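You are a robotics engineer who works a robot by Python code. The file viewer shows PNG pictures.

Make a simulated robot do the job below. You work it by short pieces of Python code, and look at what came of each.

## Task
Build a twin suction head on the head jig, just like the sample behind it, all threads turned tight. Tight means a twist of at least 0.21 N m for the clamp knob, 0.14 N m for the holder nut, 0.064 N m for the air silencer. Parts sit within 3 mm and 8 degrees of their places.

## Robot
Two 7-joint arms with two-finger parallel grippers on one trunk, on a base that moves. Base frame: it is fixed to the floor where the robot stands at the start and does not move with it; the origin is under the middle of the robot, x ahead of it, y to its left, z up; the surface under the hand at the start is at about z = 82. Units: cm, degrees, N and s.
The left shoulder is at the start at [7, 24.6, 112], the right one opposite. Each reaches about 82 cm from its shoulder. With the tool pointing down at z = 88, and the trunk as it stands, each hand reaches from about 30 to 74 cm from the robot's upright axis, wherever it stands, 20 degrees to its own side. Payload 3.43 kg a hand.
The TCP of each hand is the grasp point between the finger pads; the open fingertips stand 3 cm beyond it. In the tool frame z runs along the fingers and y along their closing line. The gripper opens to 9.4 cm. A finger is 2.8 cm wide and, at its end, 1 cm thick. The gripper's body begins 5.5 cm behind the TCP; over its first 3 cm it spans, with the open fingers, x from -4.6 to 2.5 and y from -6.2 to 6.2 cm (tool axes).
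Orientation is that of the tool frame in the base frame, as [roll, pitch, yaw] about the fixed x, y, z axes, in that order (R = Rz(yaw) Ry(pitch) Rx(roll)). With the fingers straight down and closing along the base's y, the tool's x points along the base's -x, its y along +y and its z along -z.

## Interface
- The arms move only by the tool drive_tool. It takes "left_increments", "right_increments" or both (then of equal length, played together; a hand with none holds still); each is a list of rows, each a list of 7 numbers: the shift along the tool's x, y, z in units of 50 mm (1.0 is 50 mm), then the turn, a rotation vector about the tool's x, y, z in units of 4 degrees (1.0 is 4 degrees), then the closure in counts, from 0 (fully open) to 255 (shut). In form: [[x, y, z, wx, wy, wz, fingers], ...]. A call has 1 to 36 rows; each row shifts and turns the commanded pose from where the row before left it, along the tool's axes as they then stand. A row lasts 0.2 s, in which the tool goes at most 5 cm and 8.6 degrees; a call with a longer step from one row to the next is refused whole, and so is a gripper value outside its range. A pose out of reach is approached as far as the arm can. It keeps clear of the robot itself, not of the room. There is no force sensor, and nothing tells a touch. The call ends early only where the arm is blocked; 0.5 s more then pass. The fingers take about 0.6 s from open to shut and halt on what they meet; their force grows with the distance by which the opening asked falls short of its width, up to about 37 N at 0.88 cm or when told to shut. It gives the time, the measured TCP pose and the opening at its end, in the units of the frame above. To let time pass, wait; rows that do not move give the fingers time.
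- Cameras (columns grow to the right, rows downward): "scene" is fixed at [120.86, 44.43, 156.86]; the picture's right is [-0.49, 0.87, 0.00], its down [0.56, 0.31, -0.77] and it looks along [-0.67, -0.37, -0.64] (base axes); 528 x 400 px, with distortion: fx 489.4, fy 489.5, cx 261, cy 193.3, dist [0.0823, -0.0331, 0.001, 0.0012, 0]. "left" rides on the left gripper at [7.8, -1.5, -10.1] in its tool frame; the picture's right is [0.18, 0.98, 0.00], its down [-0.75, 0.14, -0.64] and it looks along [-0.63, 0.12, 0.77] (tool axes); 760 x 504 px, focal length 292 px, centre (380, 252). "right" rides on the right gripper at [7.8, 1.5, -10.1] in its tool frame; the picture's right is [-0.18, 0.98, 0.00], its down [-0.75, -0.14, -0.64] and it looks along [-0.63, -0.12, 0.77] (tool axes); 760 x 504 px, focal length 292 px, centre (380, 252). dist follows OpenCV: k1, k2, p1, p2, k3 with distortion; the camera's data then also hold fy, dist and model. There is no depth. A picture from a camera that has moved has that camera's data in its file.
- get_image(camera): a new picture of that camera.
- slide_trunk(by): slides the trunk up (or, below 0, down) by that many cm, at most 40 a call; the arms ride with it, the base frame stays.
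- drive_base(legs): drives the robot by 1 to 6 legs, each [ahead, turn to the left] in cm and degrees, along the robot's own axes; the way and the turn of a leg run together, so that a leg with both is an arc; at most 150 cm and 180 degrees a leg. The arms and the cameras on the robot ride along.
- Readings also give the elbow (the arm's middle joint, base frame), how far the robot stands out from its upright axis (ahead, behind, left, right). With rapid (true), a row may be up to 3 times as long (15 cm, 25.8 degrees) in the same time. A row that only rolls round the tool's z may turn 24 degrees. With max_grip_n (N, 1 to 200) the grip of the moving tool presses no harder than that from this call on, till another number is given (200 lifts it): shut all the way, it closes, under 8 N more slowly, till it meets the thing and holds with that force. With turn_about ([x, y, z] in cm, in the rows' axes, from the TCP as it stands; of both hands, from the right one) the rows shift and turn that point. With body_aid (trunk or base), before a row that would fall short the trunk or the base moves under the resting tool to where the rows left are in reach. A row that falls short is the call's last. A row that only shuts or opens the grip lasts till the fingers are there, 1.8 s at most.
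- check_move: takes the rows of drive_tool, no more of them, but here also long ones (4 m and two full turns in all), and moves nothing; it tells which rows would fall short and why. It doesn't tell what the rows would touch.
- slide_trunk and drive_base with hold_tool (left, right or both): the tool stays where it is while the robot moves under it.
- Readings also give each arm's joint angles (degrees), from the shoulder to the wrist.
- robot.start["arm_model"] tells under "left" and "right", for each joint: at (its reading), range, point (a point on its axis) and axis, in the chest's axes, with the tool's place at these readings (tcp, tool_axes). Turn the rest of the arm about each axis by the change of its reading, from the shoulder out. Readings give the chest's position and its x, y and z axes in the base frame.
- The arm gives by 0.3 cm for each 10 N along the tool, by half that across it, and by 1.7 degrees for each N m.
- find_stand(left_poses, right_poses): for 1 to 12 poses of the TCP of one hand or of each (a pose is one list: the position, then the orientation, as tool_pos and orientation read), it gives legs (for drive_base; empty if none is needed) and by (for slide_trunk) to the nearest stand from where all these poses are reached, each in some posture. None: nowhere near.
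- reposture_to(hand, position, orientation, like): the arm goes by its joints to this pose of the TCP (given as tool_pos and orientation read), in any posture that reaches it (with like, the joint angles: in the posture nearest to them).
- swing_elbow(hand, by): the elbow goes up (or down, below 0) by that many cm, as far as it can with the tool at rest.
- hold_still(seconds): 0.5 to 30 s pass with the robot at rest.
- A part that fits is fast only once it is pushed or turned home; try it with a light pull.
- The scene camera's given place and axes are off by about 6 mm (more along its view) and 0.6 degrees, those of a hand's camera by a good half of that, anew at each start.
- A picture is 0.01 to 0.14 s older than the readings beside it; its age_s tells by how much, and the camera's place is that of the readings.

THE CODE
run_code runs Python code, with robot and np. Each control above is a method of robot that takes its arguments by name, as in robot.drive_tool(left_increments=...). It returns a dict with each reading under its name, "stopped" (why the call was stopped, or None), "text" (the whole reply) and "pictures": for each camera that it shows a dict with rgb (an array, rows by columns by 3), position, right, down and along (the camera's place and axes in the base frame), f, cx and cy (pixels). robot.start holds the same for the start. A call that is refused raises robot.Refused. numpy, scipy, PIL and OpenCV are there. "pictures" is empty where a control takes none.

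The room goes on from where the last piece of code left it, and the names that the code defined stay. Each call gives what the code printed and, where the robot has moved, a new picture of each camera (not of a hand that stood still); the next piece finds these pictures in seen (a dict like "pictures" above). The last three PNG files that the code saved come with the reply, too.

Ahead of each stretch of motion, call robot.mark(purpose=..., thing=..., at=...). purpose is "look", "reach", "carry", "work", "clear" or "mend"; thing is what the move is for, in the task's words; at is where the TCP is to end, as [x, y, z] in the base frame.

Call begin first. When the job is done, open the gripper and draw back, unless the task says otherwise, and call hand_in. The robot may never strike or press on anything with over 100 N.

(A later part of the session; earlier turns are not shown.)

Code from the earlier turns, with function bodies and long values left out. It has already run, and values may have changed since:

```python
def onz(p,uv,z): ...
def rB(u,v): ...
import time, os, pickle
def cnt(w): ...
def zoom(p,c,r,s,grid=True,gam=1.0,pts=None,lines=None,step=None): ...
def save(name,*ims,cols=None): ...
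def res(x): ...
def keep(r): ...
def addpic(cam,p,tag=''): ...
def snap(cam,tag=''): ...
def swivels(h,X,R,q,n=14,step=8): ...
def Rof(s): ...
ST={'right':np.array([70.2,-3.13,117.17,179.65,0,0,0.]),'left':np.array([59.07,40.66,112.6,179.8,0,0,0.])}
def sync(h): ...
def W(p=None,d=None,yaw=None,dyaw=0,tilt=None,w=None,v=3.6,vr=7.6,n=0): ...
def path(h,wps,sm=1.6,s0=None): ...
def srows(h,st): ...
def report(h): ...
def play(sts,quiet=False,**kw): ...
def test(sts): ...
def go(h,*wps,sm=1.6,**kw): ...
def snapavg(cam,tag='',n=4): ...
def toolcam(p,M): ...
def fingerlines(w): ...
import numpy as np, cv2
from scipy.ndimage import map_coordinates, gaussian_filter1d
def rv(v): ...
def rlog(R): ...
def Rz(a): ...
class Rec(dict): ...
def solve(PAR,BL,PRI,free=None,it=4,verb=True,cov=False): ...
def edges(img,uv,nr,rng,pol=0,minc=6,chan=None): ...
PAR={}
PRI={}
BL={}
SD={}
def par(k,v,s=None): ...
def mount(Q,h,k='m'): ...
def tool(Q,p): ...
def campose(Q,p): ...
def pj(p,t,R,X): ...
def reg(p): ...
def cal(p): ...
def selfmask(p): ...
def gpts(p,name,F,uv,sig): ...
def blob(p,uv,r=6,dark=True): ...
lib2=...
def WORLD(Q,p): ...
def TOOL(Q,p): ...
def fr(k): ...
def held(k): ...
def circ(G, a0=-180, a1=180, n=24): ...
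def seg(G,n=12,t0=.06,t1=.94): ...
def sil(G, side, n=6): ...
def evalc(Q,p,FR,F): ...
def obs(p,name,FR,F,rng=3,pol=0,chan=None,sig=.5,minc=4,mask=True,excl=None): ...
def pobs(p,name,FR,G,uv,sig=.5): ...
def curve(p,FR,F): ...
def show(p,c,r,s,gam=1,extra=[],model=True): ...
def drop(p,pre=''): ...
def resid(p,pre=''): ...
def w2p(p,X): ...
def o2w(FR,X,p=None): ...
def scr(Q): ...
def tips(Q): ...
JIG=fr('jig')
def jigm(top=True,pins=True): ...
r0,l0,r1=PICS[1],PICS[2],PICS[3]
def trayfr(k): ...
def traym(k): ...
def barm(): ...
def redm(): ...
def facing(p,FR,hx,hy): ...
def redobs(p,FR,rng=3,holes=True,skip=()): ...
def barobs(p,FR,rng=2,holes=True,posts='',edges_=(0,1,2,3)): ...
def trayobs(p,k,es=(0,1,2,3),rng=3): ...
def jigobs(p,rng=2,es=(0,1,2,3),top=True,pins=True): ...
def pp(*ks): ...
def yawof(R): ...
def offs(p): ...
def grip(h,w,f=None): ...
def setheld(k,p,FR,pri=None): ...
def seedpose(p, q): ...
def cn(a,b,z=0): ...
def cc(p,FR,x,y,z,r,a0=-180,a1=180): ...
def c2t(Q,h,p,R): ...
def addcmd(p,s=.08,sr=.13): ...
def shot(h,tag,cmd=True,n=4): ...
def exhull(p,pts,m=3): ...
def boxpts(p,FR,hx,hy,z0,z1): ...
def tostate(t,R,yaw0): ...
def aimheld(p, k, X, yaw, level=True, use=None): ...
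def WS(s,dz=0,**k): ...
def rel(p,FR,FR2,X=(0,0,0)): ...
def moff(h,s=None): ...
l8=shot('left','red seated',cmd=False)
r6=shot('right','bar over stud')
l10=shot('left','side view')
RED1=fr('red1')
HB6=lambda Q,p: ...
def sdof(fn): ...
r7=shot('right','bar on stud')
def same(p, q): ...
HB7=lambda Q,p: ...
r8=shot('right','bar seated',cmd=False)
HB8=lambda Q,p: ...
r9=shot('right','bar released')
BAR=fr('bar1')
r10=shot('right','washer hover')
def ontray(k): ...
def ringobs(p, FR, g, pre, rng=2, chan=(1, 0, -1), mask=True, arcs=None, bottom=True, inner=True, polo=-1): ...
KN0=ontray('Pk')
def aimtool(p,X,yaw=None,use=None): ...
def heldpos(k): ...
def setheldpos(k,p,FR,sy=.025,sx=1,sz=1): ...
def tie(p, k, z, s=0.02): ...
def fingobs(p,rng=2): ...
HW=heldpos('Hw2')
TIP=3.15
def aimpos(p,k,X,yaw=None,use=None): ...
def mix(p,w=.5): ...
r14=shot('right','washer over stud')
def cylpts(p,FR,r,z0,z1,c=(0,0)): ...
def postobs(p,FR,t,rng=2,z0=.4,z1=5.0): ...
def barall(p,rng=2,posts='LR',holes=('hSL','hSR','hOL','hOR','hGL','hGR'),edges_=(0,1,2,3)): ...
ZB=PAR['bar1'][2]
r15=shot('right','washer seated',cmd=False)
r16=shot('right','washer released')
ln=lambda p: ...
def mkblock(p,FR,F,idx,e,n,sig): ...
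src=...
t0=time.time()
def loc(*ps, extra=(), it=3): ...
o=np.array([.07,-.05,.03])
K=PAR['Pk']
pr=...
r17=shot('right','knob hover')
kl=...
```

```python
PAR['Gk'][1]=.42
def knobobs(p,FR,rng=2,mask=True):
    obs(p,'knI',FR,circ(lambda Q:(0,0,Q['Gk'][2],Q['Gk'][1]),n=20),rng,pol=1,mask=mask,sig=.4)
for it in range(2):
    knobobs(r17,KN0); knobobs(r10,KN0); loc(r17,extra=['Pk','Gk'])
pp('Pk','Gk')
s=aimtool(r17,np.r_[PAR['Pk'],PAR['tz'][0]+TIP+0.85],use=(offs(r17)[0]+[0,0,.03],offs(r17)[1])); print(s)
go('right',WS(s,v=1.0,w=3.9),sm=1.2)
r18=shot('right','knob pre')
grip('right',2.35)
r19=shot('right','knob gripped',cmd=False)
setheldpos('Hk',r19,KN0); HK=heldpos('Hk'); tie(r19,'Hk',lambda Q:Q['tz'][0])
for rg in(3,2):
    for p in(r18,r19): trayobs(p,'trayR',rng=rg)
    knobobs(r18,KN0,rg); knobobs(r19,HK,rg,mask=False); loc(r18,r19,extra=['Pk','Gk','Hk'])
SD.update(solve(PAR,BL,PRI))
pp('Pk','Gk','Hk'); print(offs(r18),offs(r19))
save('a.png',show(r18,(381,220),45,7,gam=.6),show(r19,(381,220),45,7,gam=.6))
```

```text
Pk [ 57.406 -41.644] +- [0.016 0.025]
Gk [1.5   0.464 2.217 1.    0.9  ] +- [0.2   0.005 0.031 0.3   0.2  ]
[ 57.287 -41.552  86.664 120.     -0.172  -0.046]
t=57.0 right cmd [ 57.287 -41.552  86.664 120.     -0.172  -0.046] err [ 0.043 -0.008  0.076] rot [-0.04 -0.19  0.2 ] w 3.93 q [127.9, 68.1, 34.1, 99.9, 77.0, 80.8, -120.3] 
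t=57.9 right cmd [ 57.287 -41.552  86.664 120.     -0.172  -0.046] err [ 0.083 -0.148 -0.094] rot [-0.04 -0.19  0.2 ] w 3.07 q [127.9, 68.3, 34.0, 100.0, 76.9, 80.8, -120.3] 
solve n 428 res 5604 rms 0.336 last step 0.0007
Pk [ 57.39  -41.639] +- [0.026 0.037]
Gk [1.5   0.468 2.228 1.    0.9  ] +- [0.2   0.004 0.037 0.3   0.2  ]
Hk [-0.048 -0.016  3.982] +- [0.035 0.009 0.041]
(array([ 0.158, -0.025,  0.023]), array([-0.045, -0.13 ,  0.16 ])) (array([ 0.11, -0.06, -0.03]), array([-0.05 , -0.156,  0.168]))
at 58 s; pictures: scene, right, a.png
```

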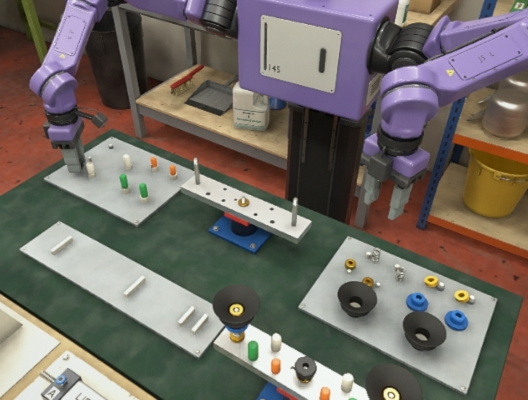

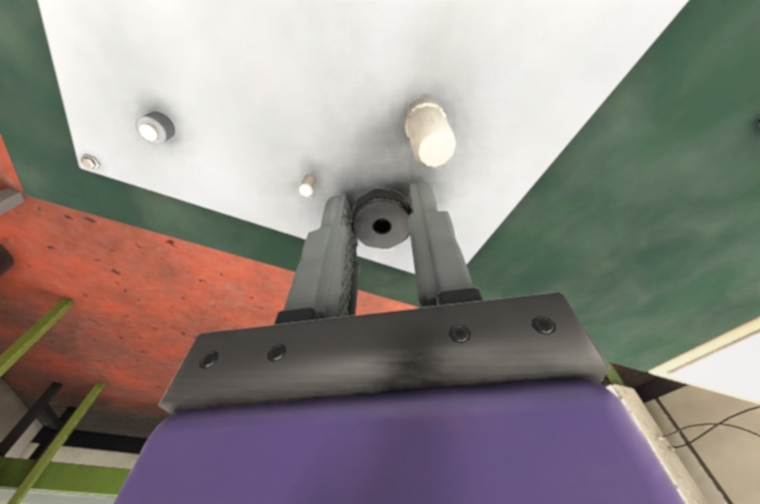

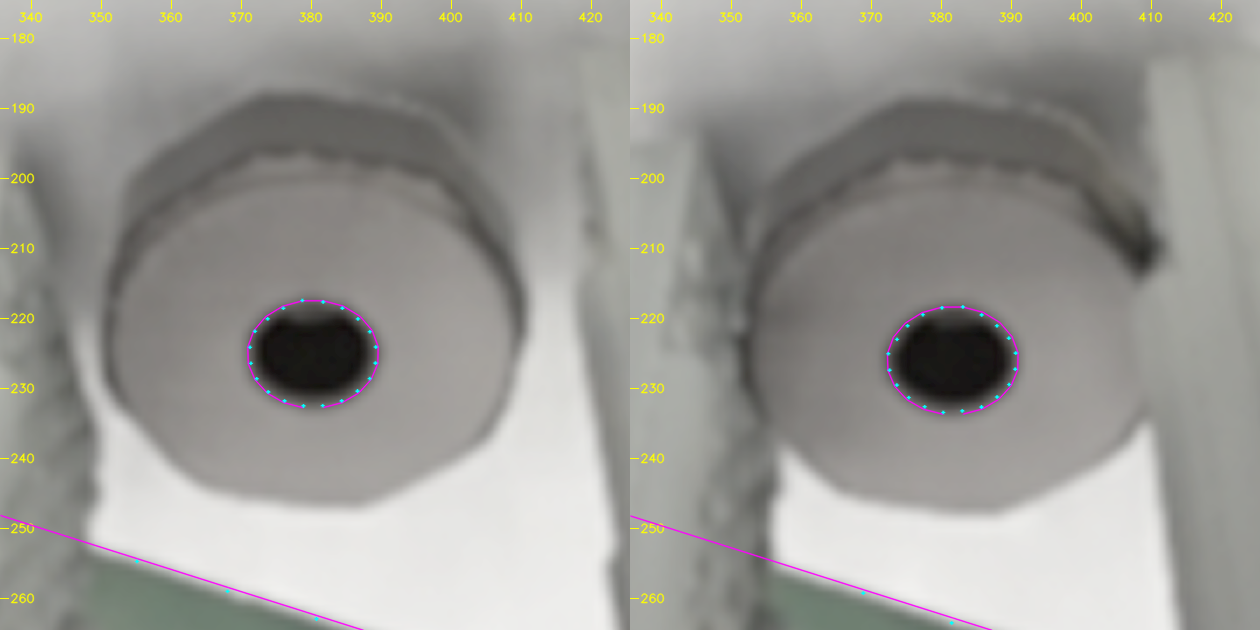

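```python
J=PAR['jig']; ZS=J[2]+PAR['stud'][1]; OJ=(np.array([.07,.02,.07]),np.array([.12,-.08,.1]))
s=aimpos(r19,'Hk',[J[0],J[1],ZS+0.3],208,use=OJ); print(s)
pr=path('right',[W(d=[0,0,5],v=2.5),W(p=[56,-14,102],yaw=170),W(p=[55.1,0,101.5],yaw=198),WS(s,2.5),WS(s,1.2,v=1.2),WS(s,v=.55)])
print(len(pr),test({'right':pr}))
robot.mark(purpose='carry',thing='clamp knob',at=list(s[:3]))
play({'right':pr})
r20=shot('right','knob over stud'); l15=reg(snapavg('left','side view')); same(l15,l10)
par('Hk2',PAR['Hk'],[1,.025,.02]); HK2=heldpos('Hk2')
exhull(r20,cylpts(r20,HK,1.65,0,2.2))
for rg in(4,2):
    knobobs(r20,HK2,2,mask=False); barall(r20,rg); loc(r20,extra=['Hk2'])
pp('Hk','Hk2'); print(offs(r20),rel(r20,HK2,JIG)[0]); resid(r20)
save('a.png',show(r20,(384,205),45,7,gam=.6),zoom(l15,(70,230),(70,45),7,gam=.7))
```

```text
[ 55.003   4.385  95.763 207.9    -0.12    0.08 ]
21 every row is in reach
t=62.4 right cmd [ 55.003   4.385  95.763 207.9    -0.12    0.08 ] err [-0.033 -0.065  0.097] rot [-0.01 -0.26  0.1 ] w 3.07 q [117.1, 6.8, 65.8, 89.9, 93.6, 85.2, -160.3] 
Hk [-0.048 -0.016  3.982] +- [0.035 0.009 0.041]
Hk2 [-0.044 -0.018  3.978] +- [0.015 0.007 0.02 ]
(array([ 0.065, -0.063,  0.113]), array([ 0.039, -0.129,  0.074])) [ 0.001 -0.093  5.037]
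40 knob over stud {'camread': (0.4, 0.6, 6), 'cmd': (-0.3, 0.3, 6), 'knI': (-0.3, 0.3, 20), 'barPL1': (-0.1, 0.1, 7), 'barPL-1': (-0.2, 0.2, 8), 'barPR1': (0.0, 0.1, 12), 'barPR-1': (-0.1, 0.3, 12), 'barE0': (-0.0, 0.1, 30), 'barE1': (-0.0, 0.1, 5), 'barE2': (0.1, 0.1, 16), 'barE3': (-0.1, 0.1, 5), 'barhSL': (0.1, 0.2, 16), 'barhSR': (0.1, 0.2, 16), 'barhOR': (0.2, 0.2, 16), 'barhGL': (-0.0, 0.1, 4), 'barhGR': (-0.1, 0.2, 16), 'jigE0': (0.1, 0.6, 14), 'jigE1': (-0.0, 0.1, 4), 'jigE3': (-0.1, 0.2, 4)}
at 62 s; pictures: scene, right, a.png
```

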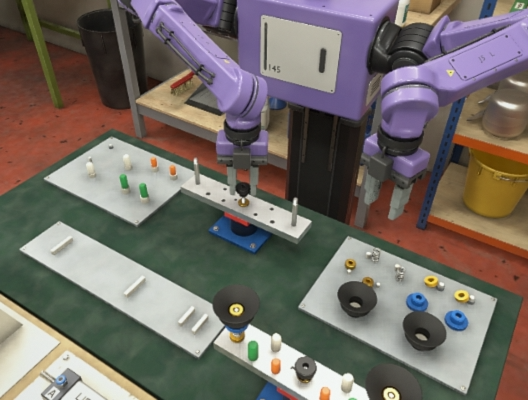

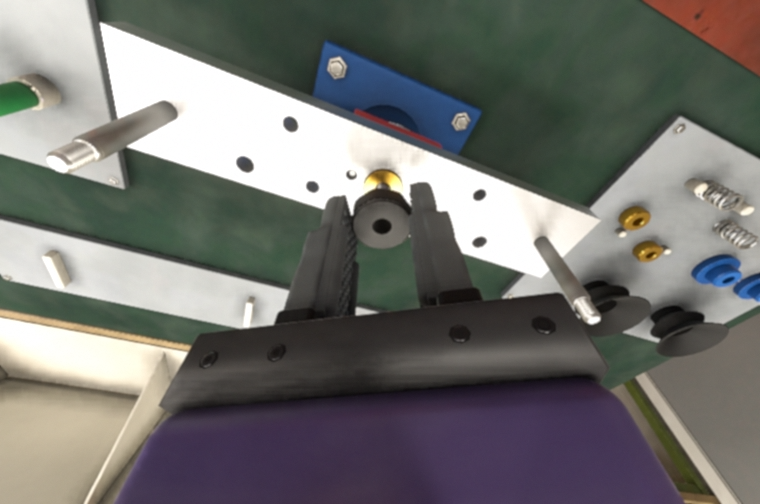

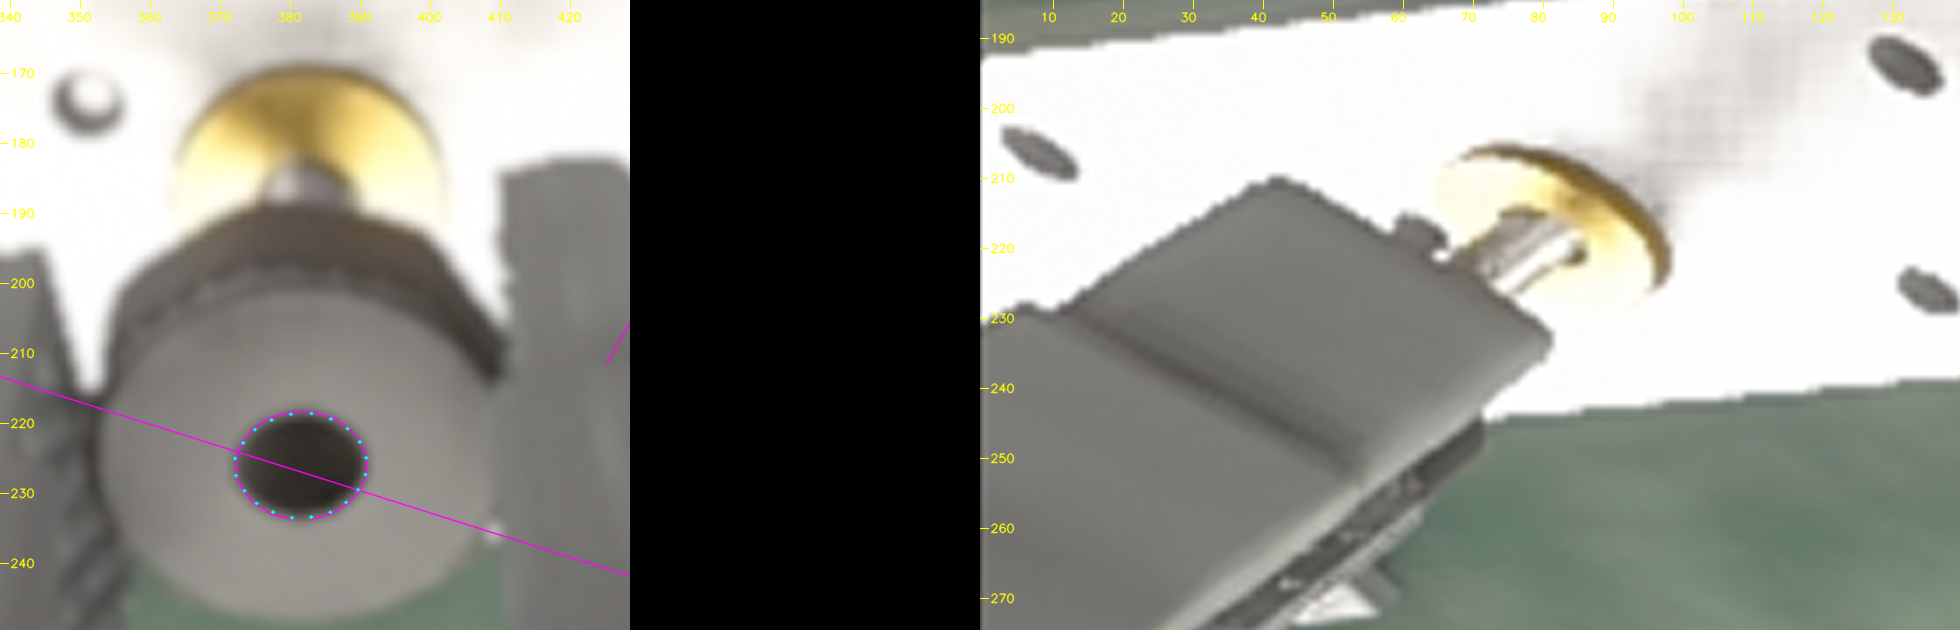

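```python
J=PAR['jig']; ZS=J[2]+PAR['stud'][1]
s=aimpos(r20,'Hk2',[J[0],J[1],ZS-0.3],use=mix(r20,.7)); print(s)
robot.mark(purpose='work',thing='clamp knob',at=list(s[:3]))
go('right',WS(s,0.4,v=.4,n=1),WS(s,v=0.3),sm=1)
def kshot(tag,cmd=False):
    p=shot('right',tag,cmd=cmd); exhull(p,cylpts(p,HK2,1.7,0,2.2))
    for rg in(4,2): barall(p,rg); loc(p)
    return p
r21=kshot('knob on stud')
par('Hk3',PAR['Hk2'],[1,.025,.02]); knobobs(r21,heldpos('Hk3'),2,mask=False); loc(r21,extra=['Hk3']); pp('Hk3')
print(offs(r21),rel(r21,HK2,JIG)[0])
save('a.png',show(r21,(384,205),45,7,gam=.6))
```

```text
[ 55.008   4.461  95.117 207.9    -0.063   0.109]
t=63.7 right cmd [ 55.008   4.461  95.117 207.9    -0.063   0.109] err [-0.038 -0.001  0.113] rot [-0.15 -0.34  0.1 ] w 3.07 q [116.4, 6.4, 65.6, 89.8, 93.2, 84.6, -159.8] 
Hk3 [-0.041 -0.017  3.974] +- [0.015 0.007 0.02 ]
(array([ 0.054, -0.002,  0.104]), array([-0.067, -0.236,  0.064])) [-0.007  0.041  4.382]
at 64 s; pictures: scene, right, a.png
```

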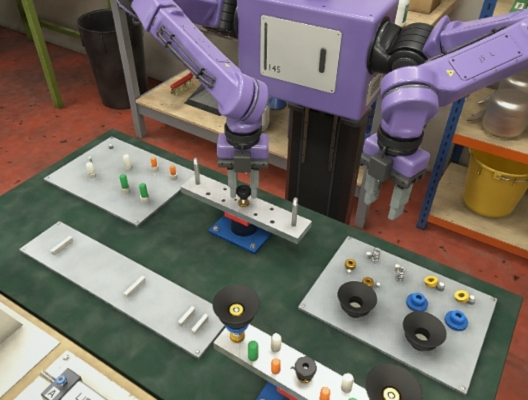

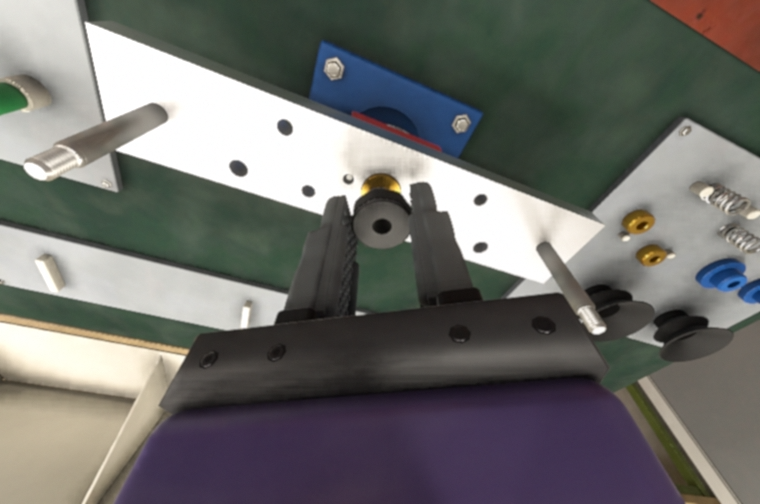

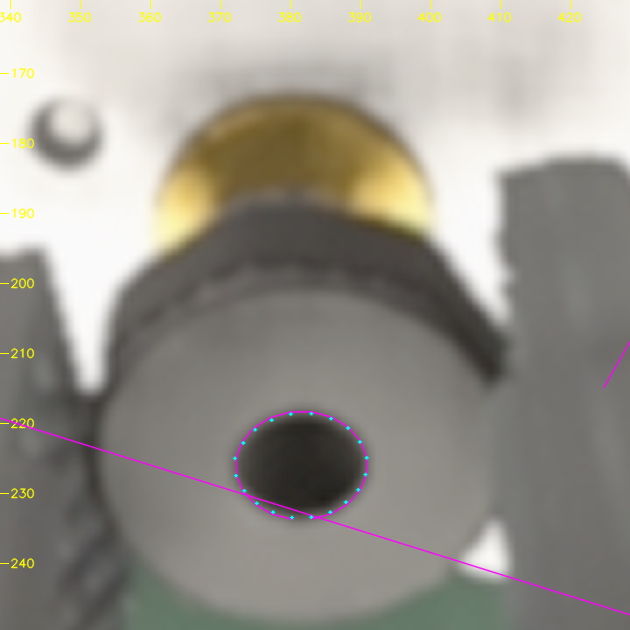

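```python
OJ=(np.array([.058,.01,.10]),np.array([.02,-.15,.07]))
s=aimpos(r21,'Hk2',[J[0],J[1],ZS-0.7],use=OJ); print(s)
go('right',WS(s,v=0.3),sm=1)
r22=kshot('knob on stud 2')
print(offs(r22),rel(r22,HK2,JIG)[0], ZB-J[2]+.37)
```

```text
[ 55.018   4.399  94.729 207.9    -0.02    0.15 ]
t=64.6 right cmd [ 55.018   4.399  94.729 207.9    -0.02    0.15 ] err [0.102 0.021 0.151] rot [-0.11 -0.33  0.1 ] w 3.07 q [116.1, 6.6, 65.4, 89.9, 93.1, 84.2, -159.6] 
(array([ 0.099, -0.039,  0.199]), array([-0.055, -0.248,  0.075])) [ 0.05  -0.051  4.088] 3.2559184737577125
at 65 s; pictures: scene
```

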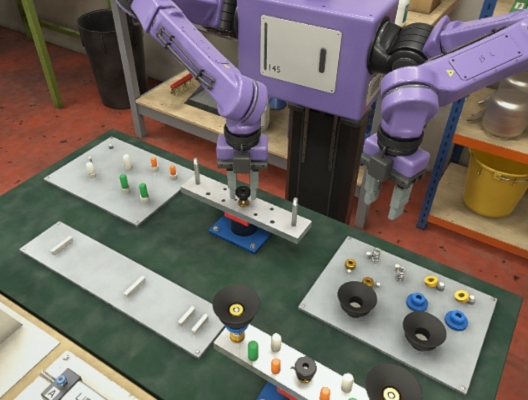

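```python
def turnpath(h,ang,dz=0,vmax=23.9,s0=None,w=None):
    # ang>0: clockwise from above
    s=(ST[h] if s0 is None else s0).copy(); n=int(np.ceil(abs(ang)/vmax+.9)); prof=np.ones(n)
    if n>2: prof[0]=prof[-1]=.55
    c=np.cumsum(prof)/prof.sum(); out=np.tile(s,(n,1)); out[:,3]-=ang*c
    up=-Rof(s)[:,2]; out[:,:3]+=dz*c[:,None]*up
    if w is not None: out[:,6]=cnt(w)
    return out
tp=turnpath('right',324,-0.17); print(len(tp),test({'right':tp}))
try: play({'right':tp})
except robot.Refused as e: print('refused',e)
```

```text
15 every row is in reach
t=68.5 right cmd [  55.017    4.399   94.559 -116.1     -0.02     0.15 ] err [-0.067  0.091  0.161] rot [-0.02 -0.24  0.3 ] w 3.07 q [124.3, 1.7, 56.1, 90.0, 107.9, 74.9, 162.7]
at 68 s; pictures: scene, right
```

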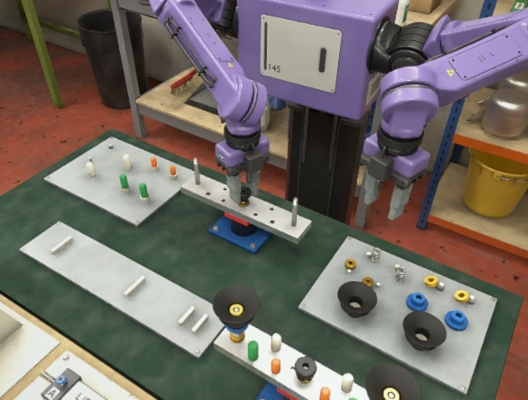

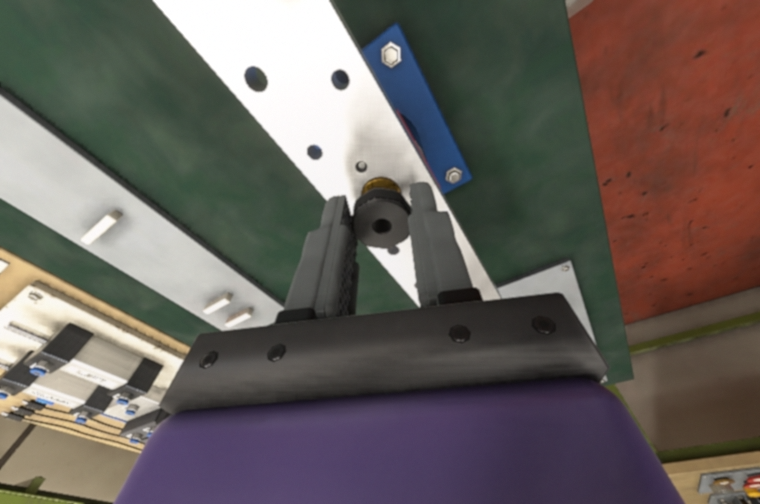

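```python
def exposts(p):
    for s in(1,-1):
        X=np.array(cylpts(p,BAR,.55,0,6.8,(0,s*12))); t,R=campose(PAR,p)
        if (((X-t)@R)[:,2]>1).all(): exhull(p,X,2)
def clipfront(p,X):
    # points of a convex body, cut at the camera's front
    X=np.array(X); t,R=campose(PAR,p); d=((X-t)@R)[:,2]; out=list(X[d>2])
    for i in np.where(d>2)[0]:
        for j in np.where(d<=2)[0]: out.append(X[i]+(X[j]-X[i])*(d[i]-2)/(d[i]-d[j]))
    return out
def exhull(p,pts,m=3):
    pts=clipfront(p,pts)
    if len(pts)<3: return
    e=p.setdefault('excl',np.zeros(p['rgb'].shape[:2],np.uint8)); z=np.zeros_like(e)
    cv2.fillConvexPoly(z,cv2.convexHull(np.round(w2p(p,pts)).astype(np.int32)),1); p['excl']=e|cv2.dilate(z,np.ones((2*m+1,2*m+1),np.uint8))
def barall(p,rng=2,posts='LR',holes=('hSL','hSR','hOL','hOR','hGL','hGR'),edges_=(0,1,2,3),trays=True):
    old=p.get('excl'); B=BAR
    for t in posts: postobs(p,B,t,rng)
    if old is not None: p['excl']=old.copy()
    for s in(1,-1): exhull(p,cylpts(p,B,.55,0,6.8,(0,s*12)),2)
    barobs(p,B,rng,edges_=edges_,holes=list(holes))
    exhull(p,[o2w(B,[a*2.95,b*14.5,z]) for a in(1,-1) for b in(1,-1) for z in(0,-1.6)],3); exhull(p,boxpts(p,RED1,2.9,2.9,0,-1.2),2)
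    jigobs(p,rng,pins=False,top=False)
    if trays:
        trayobs(p,'trayB',(0,1,2),rng); trayobs(p,'trayR',(1,),rng); trayobs(p,'trayL',(3,),rng)
    if old is None: p.pop('excl')
    else: p['excl']=old
par('bar2',PAR['bar1'],[.1,.1,.01,2,.02,.02]); BAR=fr('bar2')
r23=shot('right','knob turn 1',cmd=False); exhull(r23,cylpts(r23,HK2,1.7,0,2.2))
for rg in(4,2,2): barall(r23,rg); loc(r23,extra=['bar2'])
par('Hk3',PAR['Hk2'],[1,.025,.02]); drop(r21,'knI'); knobobs(r23,heldpos('Hk3'),2,mask=False); loc(r23,extra=['Hk3']); pp('Hk3','bar1','bar2')
print(offs(r23),rel(r23,heldpos('Hk3'),JIG)[0]); resid(r23)
```

```text
Hk3 [-0.032 -0.018  3.976] +- [0.016 0.008 0.02 ]
bar1 [55.155  4.376 89.721 -3.403 -0.02   0.086] +- [0.016 0.017 0.035 0.044 0.043 0.065]
bar2 [55.116  4.397 89.723 -3.383 -0.02   0.085] +- [0.014 0.016 0.009 0.088 0.02  0.02 ]
(array([ 0.026, -0.004,  0.162]), array([-0.015, -0.221,  0.184])) [-0.044 -0.003  3.884]
44 knob turn 1 {'camread': (0.2, 0.8, 6), 'barE0': (-0.1, 0.1, 11), 'barE2': (-0.0, 0.2, 16), 'barhSR': (0.1, 0.2, 16), 'barhOL': (0.0, 0.1, 3), 'barhOR': (0.1, 0.2, 16), 'barhGL': (-0.0, 0.6, 6), 'barhGR': (-0.4, 0.2, 16), 'jigE0': (-0.1, 0.6, 14), 'jigE1': (-0.5, 0.1, 3), 'jigE3': (-0.1, 0.5, 3), 'trayB0': (-0.2, 0.1, 13), 'trayB2': (-0.1, 0.1, 10), 'trayL3': (-0.2, 0.1, 5), 'knI': (-0.4, 1.1, 20)}
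at 68 s; pictures: none, as the robot has not moved
```

```python
tc=toolcam(r23,mount(PAR,'right')); tc['cx']-=.5; tc['cy']-=.5
A,B=onz(tc,(373,188.5),3.0),onz(tc,(398,192.5),3.0); d=B-A; ang=np.degrees(np.arctan2(d[1],d[0])); print(A,B,ang)
off=(ang+22.5)%45-22.5   # flats' angle about the tool's +z (clockwise from above)
back=315-off if abs(315-off-320)<12 else (360-off if 360-off<332 else 315-off); print(off,back)
def stroke(h,back,fwd,dz,wopen,wshut,f=None,dxy=(0,0),**kw):
    s=ST[h].copy(); s[6]=cnt(wopen); a=[s[None]]
    b=turnpath(h,-back,0,s0=s); b[:,:2]+=np.linspace(0,1,len(b)+1)[1:,None]*np.array(dxy); a.append(b)
    s=b[-1].copy(); s[6]=cnt(wshut); a.append(s[None])
    if fwd: a.append(turnpath(h,fwd,dz,s0=s))
    return play({h:np.vstack(a)},**({'max_grip_n':f} if f else {}),**kw)
save('a.png',show(r23,(384,215),45,7,gam=.5))
```

```text
[ 1.421 -0.185  3.   ] [0.976 1.011 3.   ] 110.42198728131088
20.421987281310862 294.57801271868914
at 68 s; pictures: a.png
```

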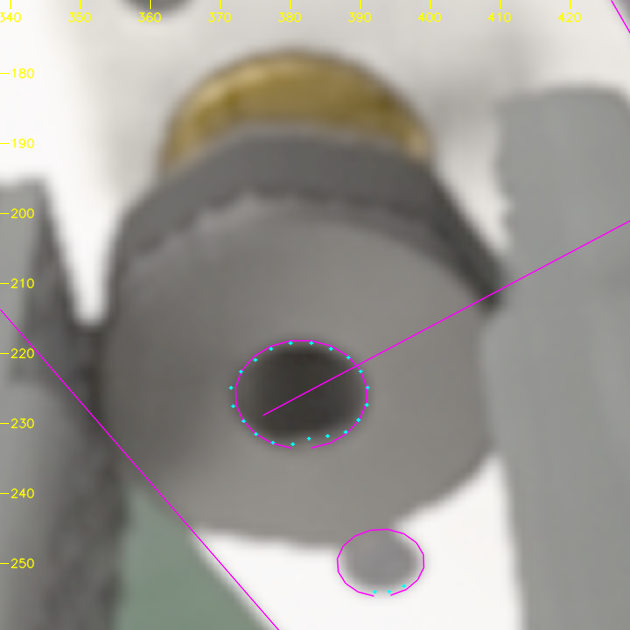

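```python
def kshot(tag,cmd=False):
    p=shot('right',tag,cmd=cmd); exhull(p,cylpts(p,HK2,1.7,0,2.2))
    for rg in(4,2): barall(p,rg,holes=('hSR','hOR','hGR','hSL')); loc(p,extra=['bar2'])
    k='Hk_%d'%p['id']; par(k,PAR['Hk2'],[.04,.025,.04]); obs(p,'knI',heldpos(k),circ(lambda Q:(0,0,Q['Gk'][2],Q['Gk'][1]),n=20),2,pol=1,mask=False,sig=.4); loc(p,extra=[k])
    print('offs',offs(p),'held',PAR[k],'tool z',tool(PAR,p)[0][2]-PAR['jig'][2],'knob',rel(p,heldpos(k),JIG)[0],'bar',PAR['bar2'][:4]); return p
stroke('right',294.6,298,-0.18,3.9,2.0,f=13)
r24=kshot('knob turn 2')
save('a.png',show(r24,(384,215),45,7,gam=.5))
```

```text
t=76.4 right cmd [  55.017    4.398   94.379 -119.5     -0.02     0.15 ] err [0.053 0.002 0.211] rot [ 0.11 -0.2   0.2 ] w 3.12 q [123.6, 2.0, 56.5, 89.9, 107.1, 75.1, 166.3] 
offs (array([ 0.049, -0.012,  0.185]), array([ 0.105, -0.197,  0.14 ])) held [ 0.024 -0.007  4.023] tool z 7.702140467740065 knob [-0.057 -0.048  3.679] bar [55.116  4.397 89.725 -3.377]
at 76 s; pictures: scene, right, a.png
```

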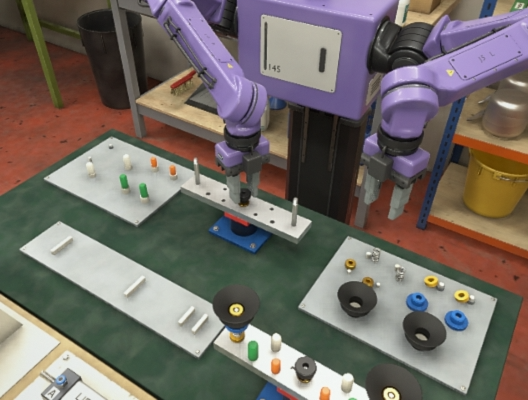

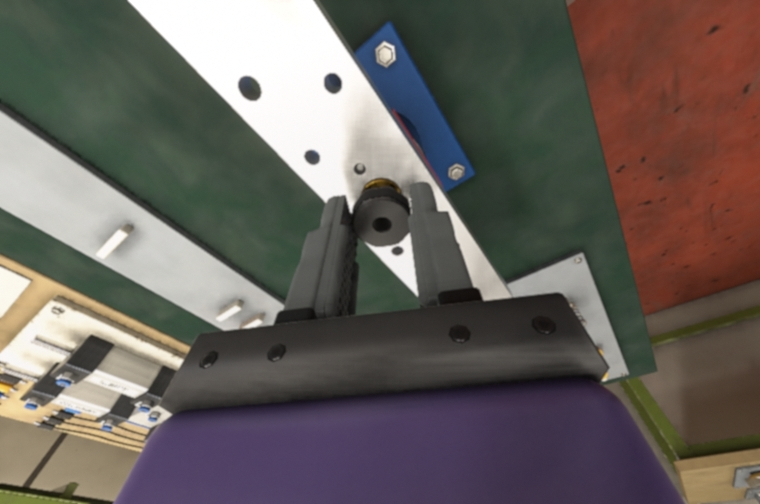

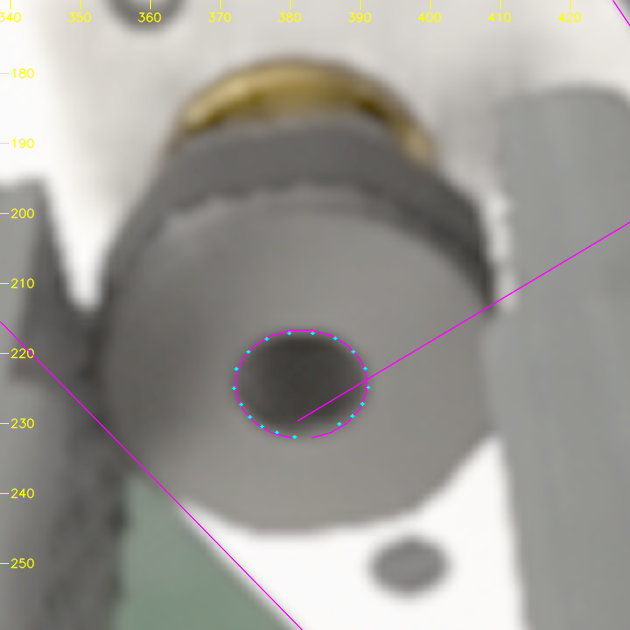

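```python
stroke('right',315,315,-0.2,3.9,2.0,f=13)
r25=kshot('knob turn 3')
save('a.png',show(r25,(384,215),45,7,gam=.5))
```

```text
t=84.5 right cmd [  55.016    4.398   94.179 -119.5     -0.02     0.15 ] err [0.034 0.002 0.221] rot [-0.15 -0.05  0.  ] w 3.12 q [123.9, 1.8, 56.1, 89.9, 107.6, 74.8, 166.6] 
offs (array([ 0.044, -0.017,  0.242]), array([-0.02 , -0.098, -0.124])) held [ 0.002 -0.007  4.002] tool z 7.559341018529636 knob [-0.058 -0.043  3.558] bar [55.114  4.397 89.726 -3.369]
at 84 s; pictures: scene, a.png
```

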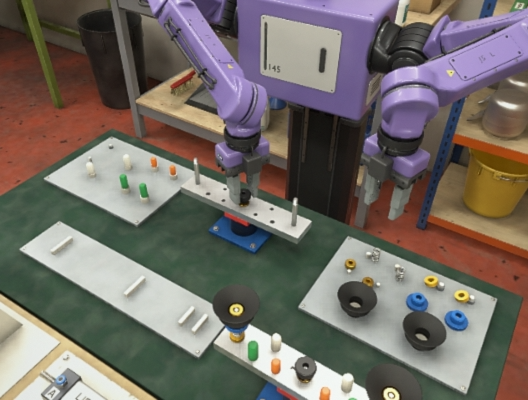

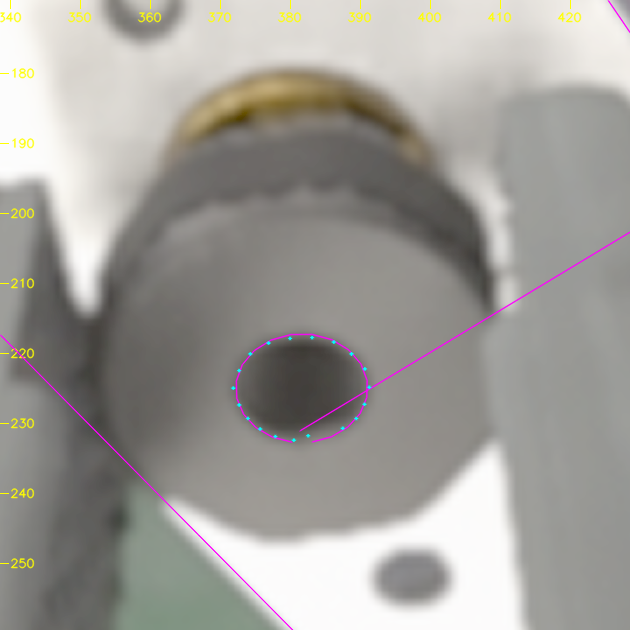

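```python
stroke('right',315,315,-0.13,3.9,2.0,f=13)
r26=kshot('knob turn 4'); l16=reg(snapavg('left','side view')); same(l16,l10)
save('a.png',show(r26,(384,215),45,7,gam=.5),zoom(l16,(70,220),(70,45),7,gam=.7))
```

```text
t=92.8 right cmd [  55.016    4.398   94.049 -119.5     -0.02     0.15 ] err [0.144 0.072 0.341] rot [-0.08 -0.32 -0.1 ] w 3.12 q [122.9, 2.4, 57.0, 90.0, 105.9, 75.3, 167.2] 
offs (array([0.06 , 0.014, 0.245]), array([ 0.066, -0.241, -0.154])) held [ 0.019 -0.01   4.014] tool z 7.432314814491335 knob [-0.04  -0.022  3.418] bar [55.115  4.397 89.728 -3.378]
at 93 s; pictures: scene, a.png
```

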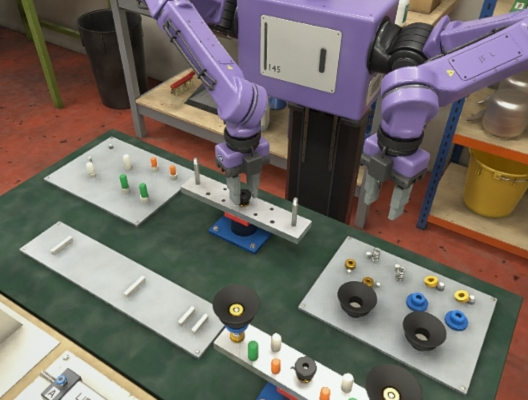

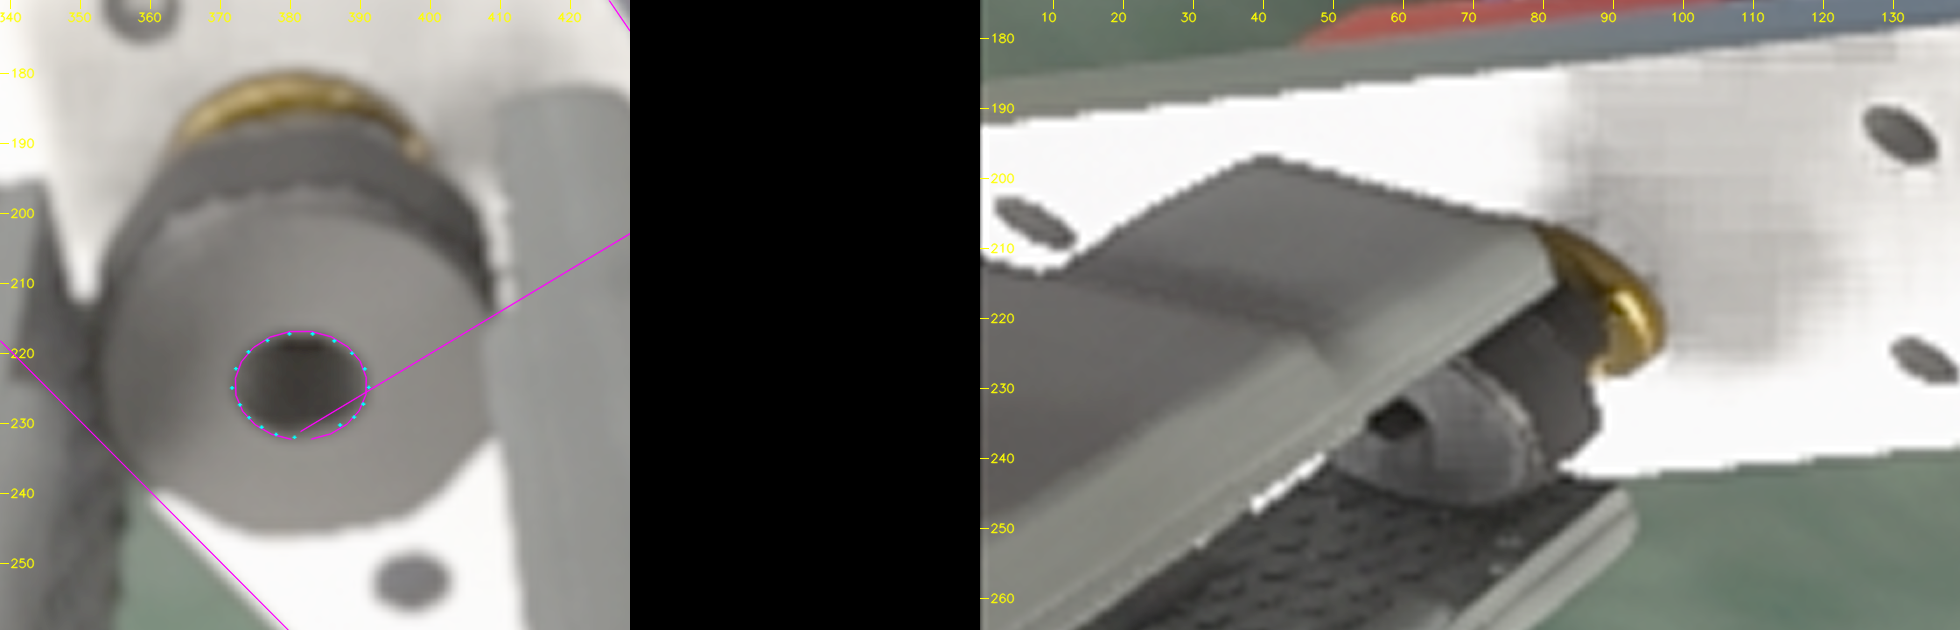

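```python
stroke('right',315,315,-0.12,3.9,2.0,f=13)
r27=kshot('knob turn 5'); l17=reg(snapavg('left','side view')); same(l17,l10)
save('a.png',show(r27,(384,215),45,7,gam=.5),zoom(l17,(70,220),(70,45),7,gam=.7))
```

```text
t=101.1 right cmd [  55.015    4.398   93.929 -119.5     -0.02     0.15 ] err [ 0.035 -0.118  0.191] rot [ 0.07 -0.06  0.2 ] w 3.12 q [122.3, 2.5, 57.3, 89.8, 105.3, 75.7, 167.0] 
offs (array([ 0.058, -0.003,  0.213]), array([ 0.155, -0.062,  0.082])) held [-0.015 -0.011  3.991] tool z 7.280355186019719 knob [-0.038 -0.003  3.289] bar [55.114  4.397 89.729 -3.377]
at 101 s; pictures: scene, a.png
```

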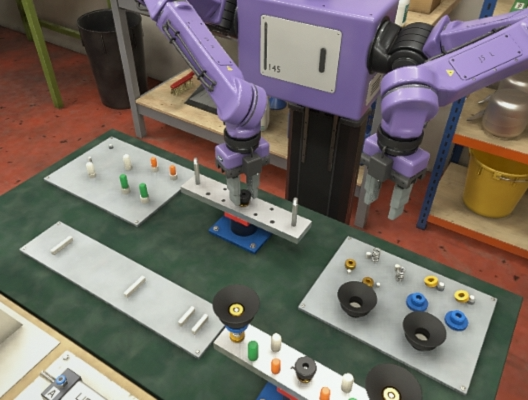

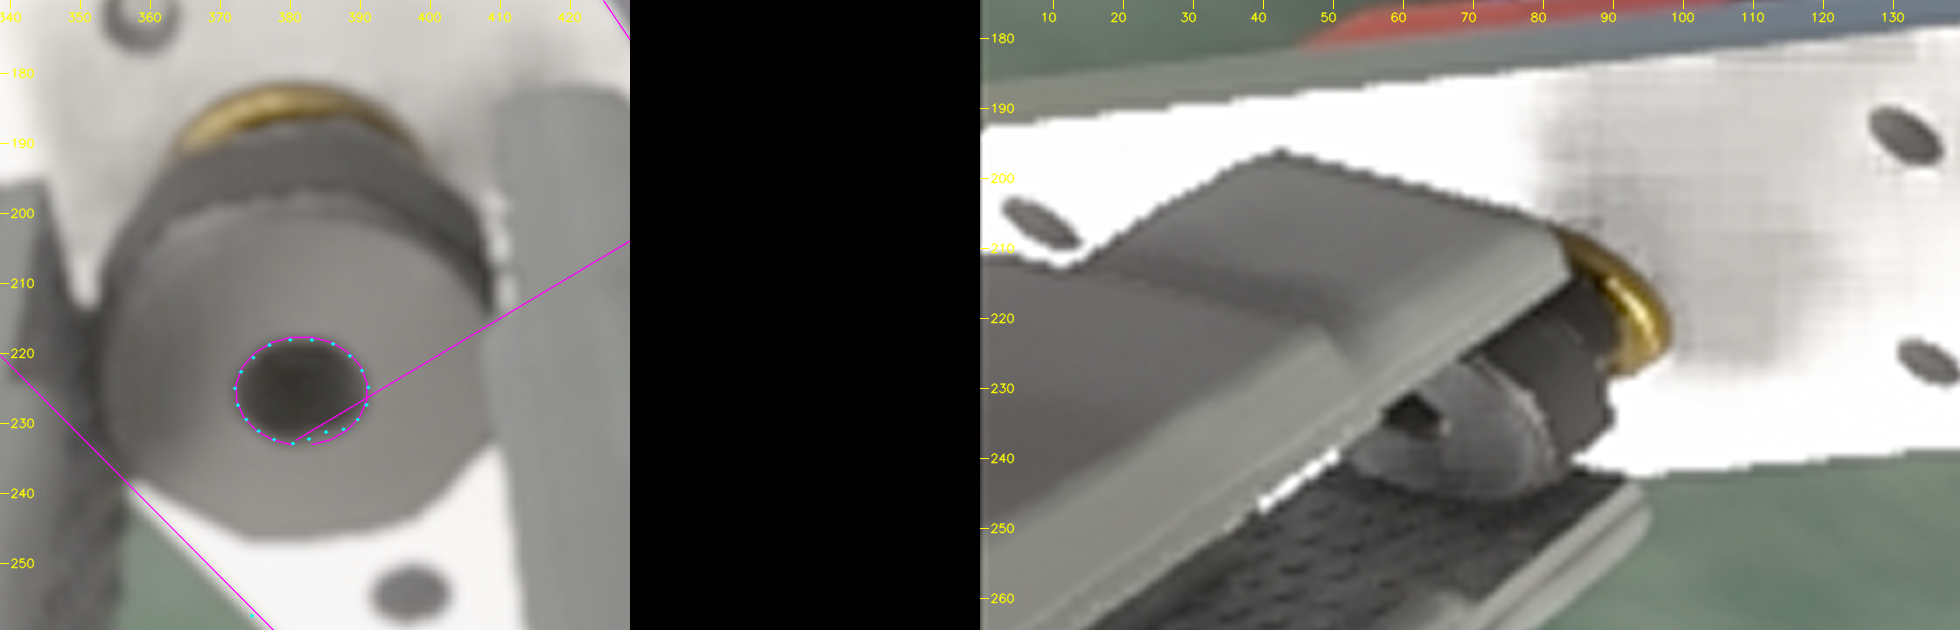

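```python
stroke('right',315,157.5,-0.04,3.9,2.0,f=13)
r28=kshot('knob turn 6a')
save('a.png',show(r28,(384,215),45,7,gam=.5,model=False))
```

```text
t=108.0 right cmd [55.015  4.398 93.889 38.    -0.02   0.15 ] err [0.015 0.032 0.111] rot [ 0.16 -0.17  0.3 ] w 3.13 q [116.9, 5.8, 63.1, 90.2, 95.7, 81.1, 10.6] 
offs (array([ 0.046, -0.03 ,  0.166]), array([0.074, 0.069, 0.293])) held [0.014 0.006 4.023] tool z 7.193385675787383 knob [-0.06  -0.041  3.171] bar [55.11   4.397 89.736 -3.367]
at 108 s; pictures: scene, right, a.png
```

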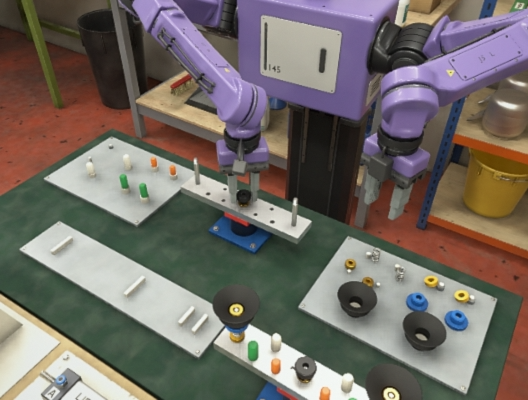

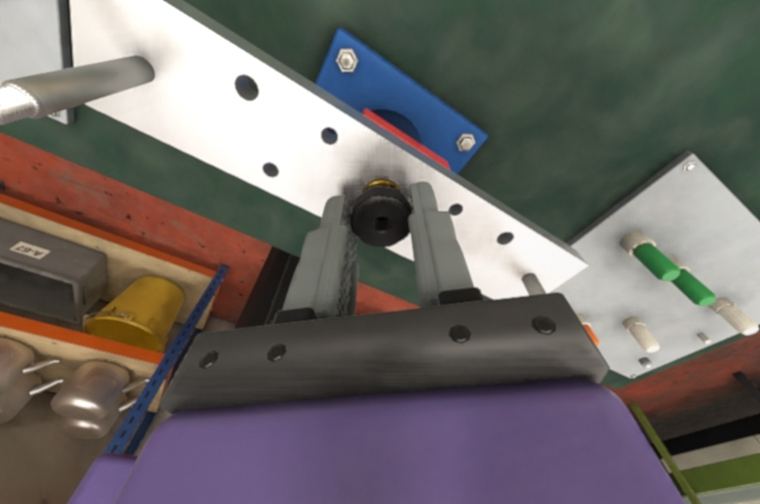

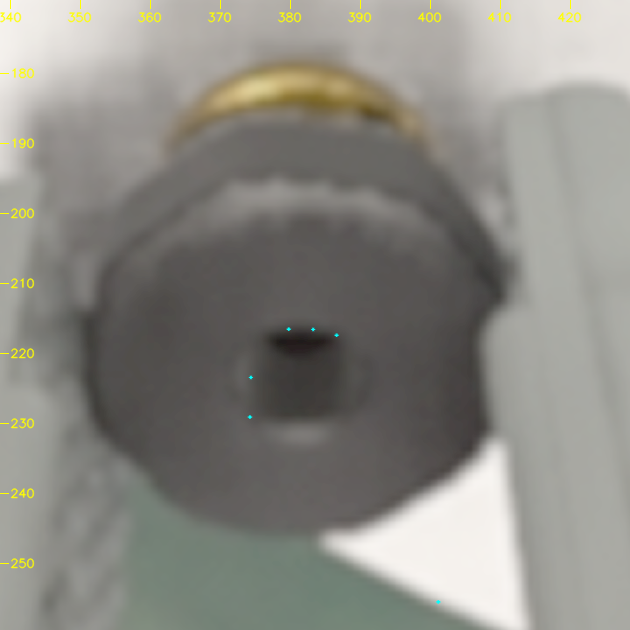

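```python
grip('right',1.9,f=22)
play({'right':turnpath('right',22.5,0,vmax=6)})
r29=kshot('knob tight a')
save('a.png',show(r28,(384,215),45,7,gam=.5,model=False),show(r29,(384,215),45,7,gam=.5,model=False))
```

```text
t=108.5 right cmd [55.015  4.398 93.889 38.    -0.02   0.15 ] err [0.005 0.032 0.111] rot [ 0.24 -0.11  0.1 ] w 3.08 q [116.9, 5.8, 63.1, 90.1, 95.7, 81.2, 10.6] 
t=110.3 right cmd [55.015  4.398 93.889 15.5   -0.02   0.15 ] err [-0.065 -0.098  0.051] rot [ 0.14 -0.22  0.5 ] w 3.03 q [118.0, 5.3, 62.0, 90.4, 97.5, 79.8, 32.9] 
offs (array([-0.038, -0.027,  0.167]), array([ 0.129, -0.002,  0.551])) held [-0.044 -0.018  3.978] tool z 7.195017716473828 knob [-0.201 -0.042  3.217] bar [55.109  4.396 89.738 -3.372]
at 110 s; pictures: scene, right, a.png
```

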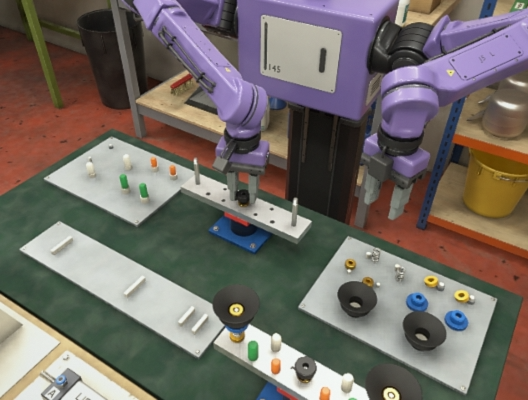

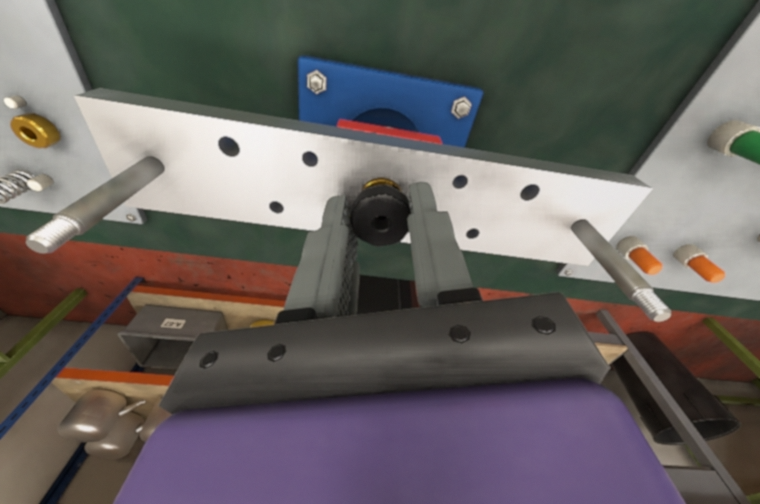

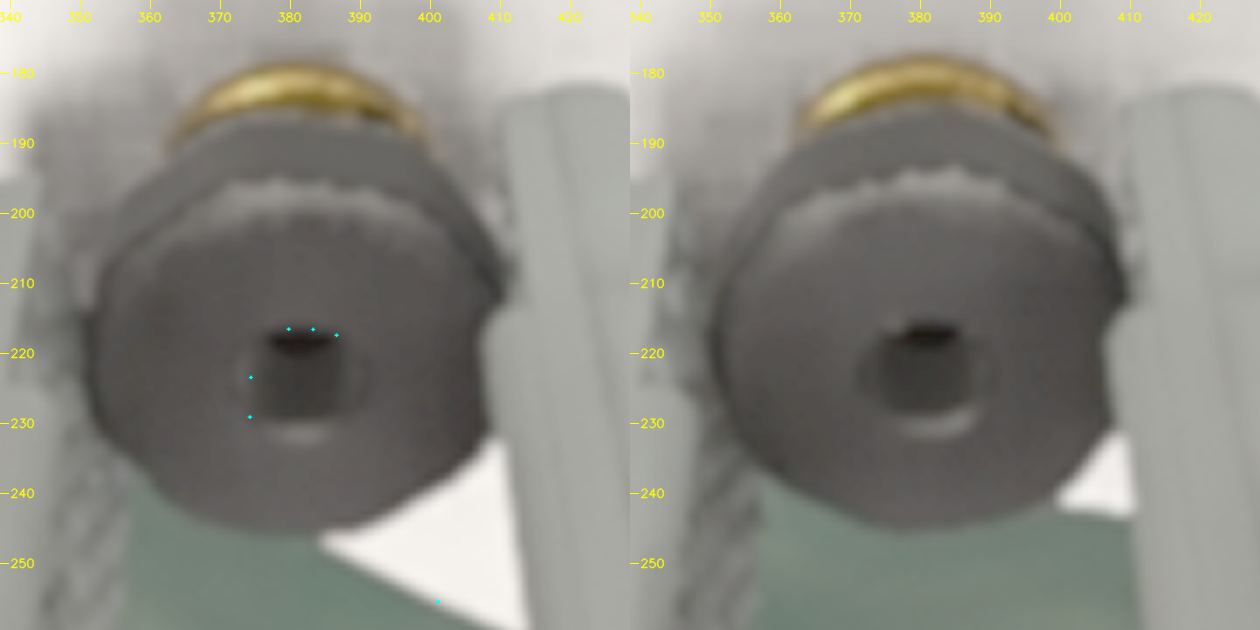

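```python
robot.mark(purpose='clear',thing='clamp knob',at=list(ST['right'][:3]))
grip('right',4.0)
r30=kshot('knob released',cmd=True)
print((offs(r29)[1][2]-offs(r30)[1][2])/1.7)
```

```text
t=111.2 right cmd [55.015  4.398 93.889 15.5   -0.02   0.15 ] err [-0.085 -0.098  0.141] rot [ 0.02 -0.15  0.1 ] w 3.98 q [118.0, 5.3, 62.0, 90.2, 97.6, 79.9, 33.3] 
offs (array([ 0.018, -0.063,  0.201]), array([ 0.098,  0.002, -0.031])) held [-0.001  0.013  4.02 ] tool z 7.228524769550646 knob [-0.092 -0.091  3.209] bar [55.109  4.396 89.739 -3.371]
0.34265354965007444
at 111 s; pictures: scene, right
```

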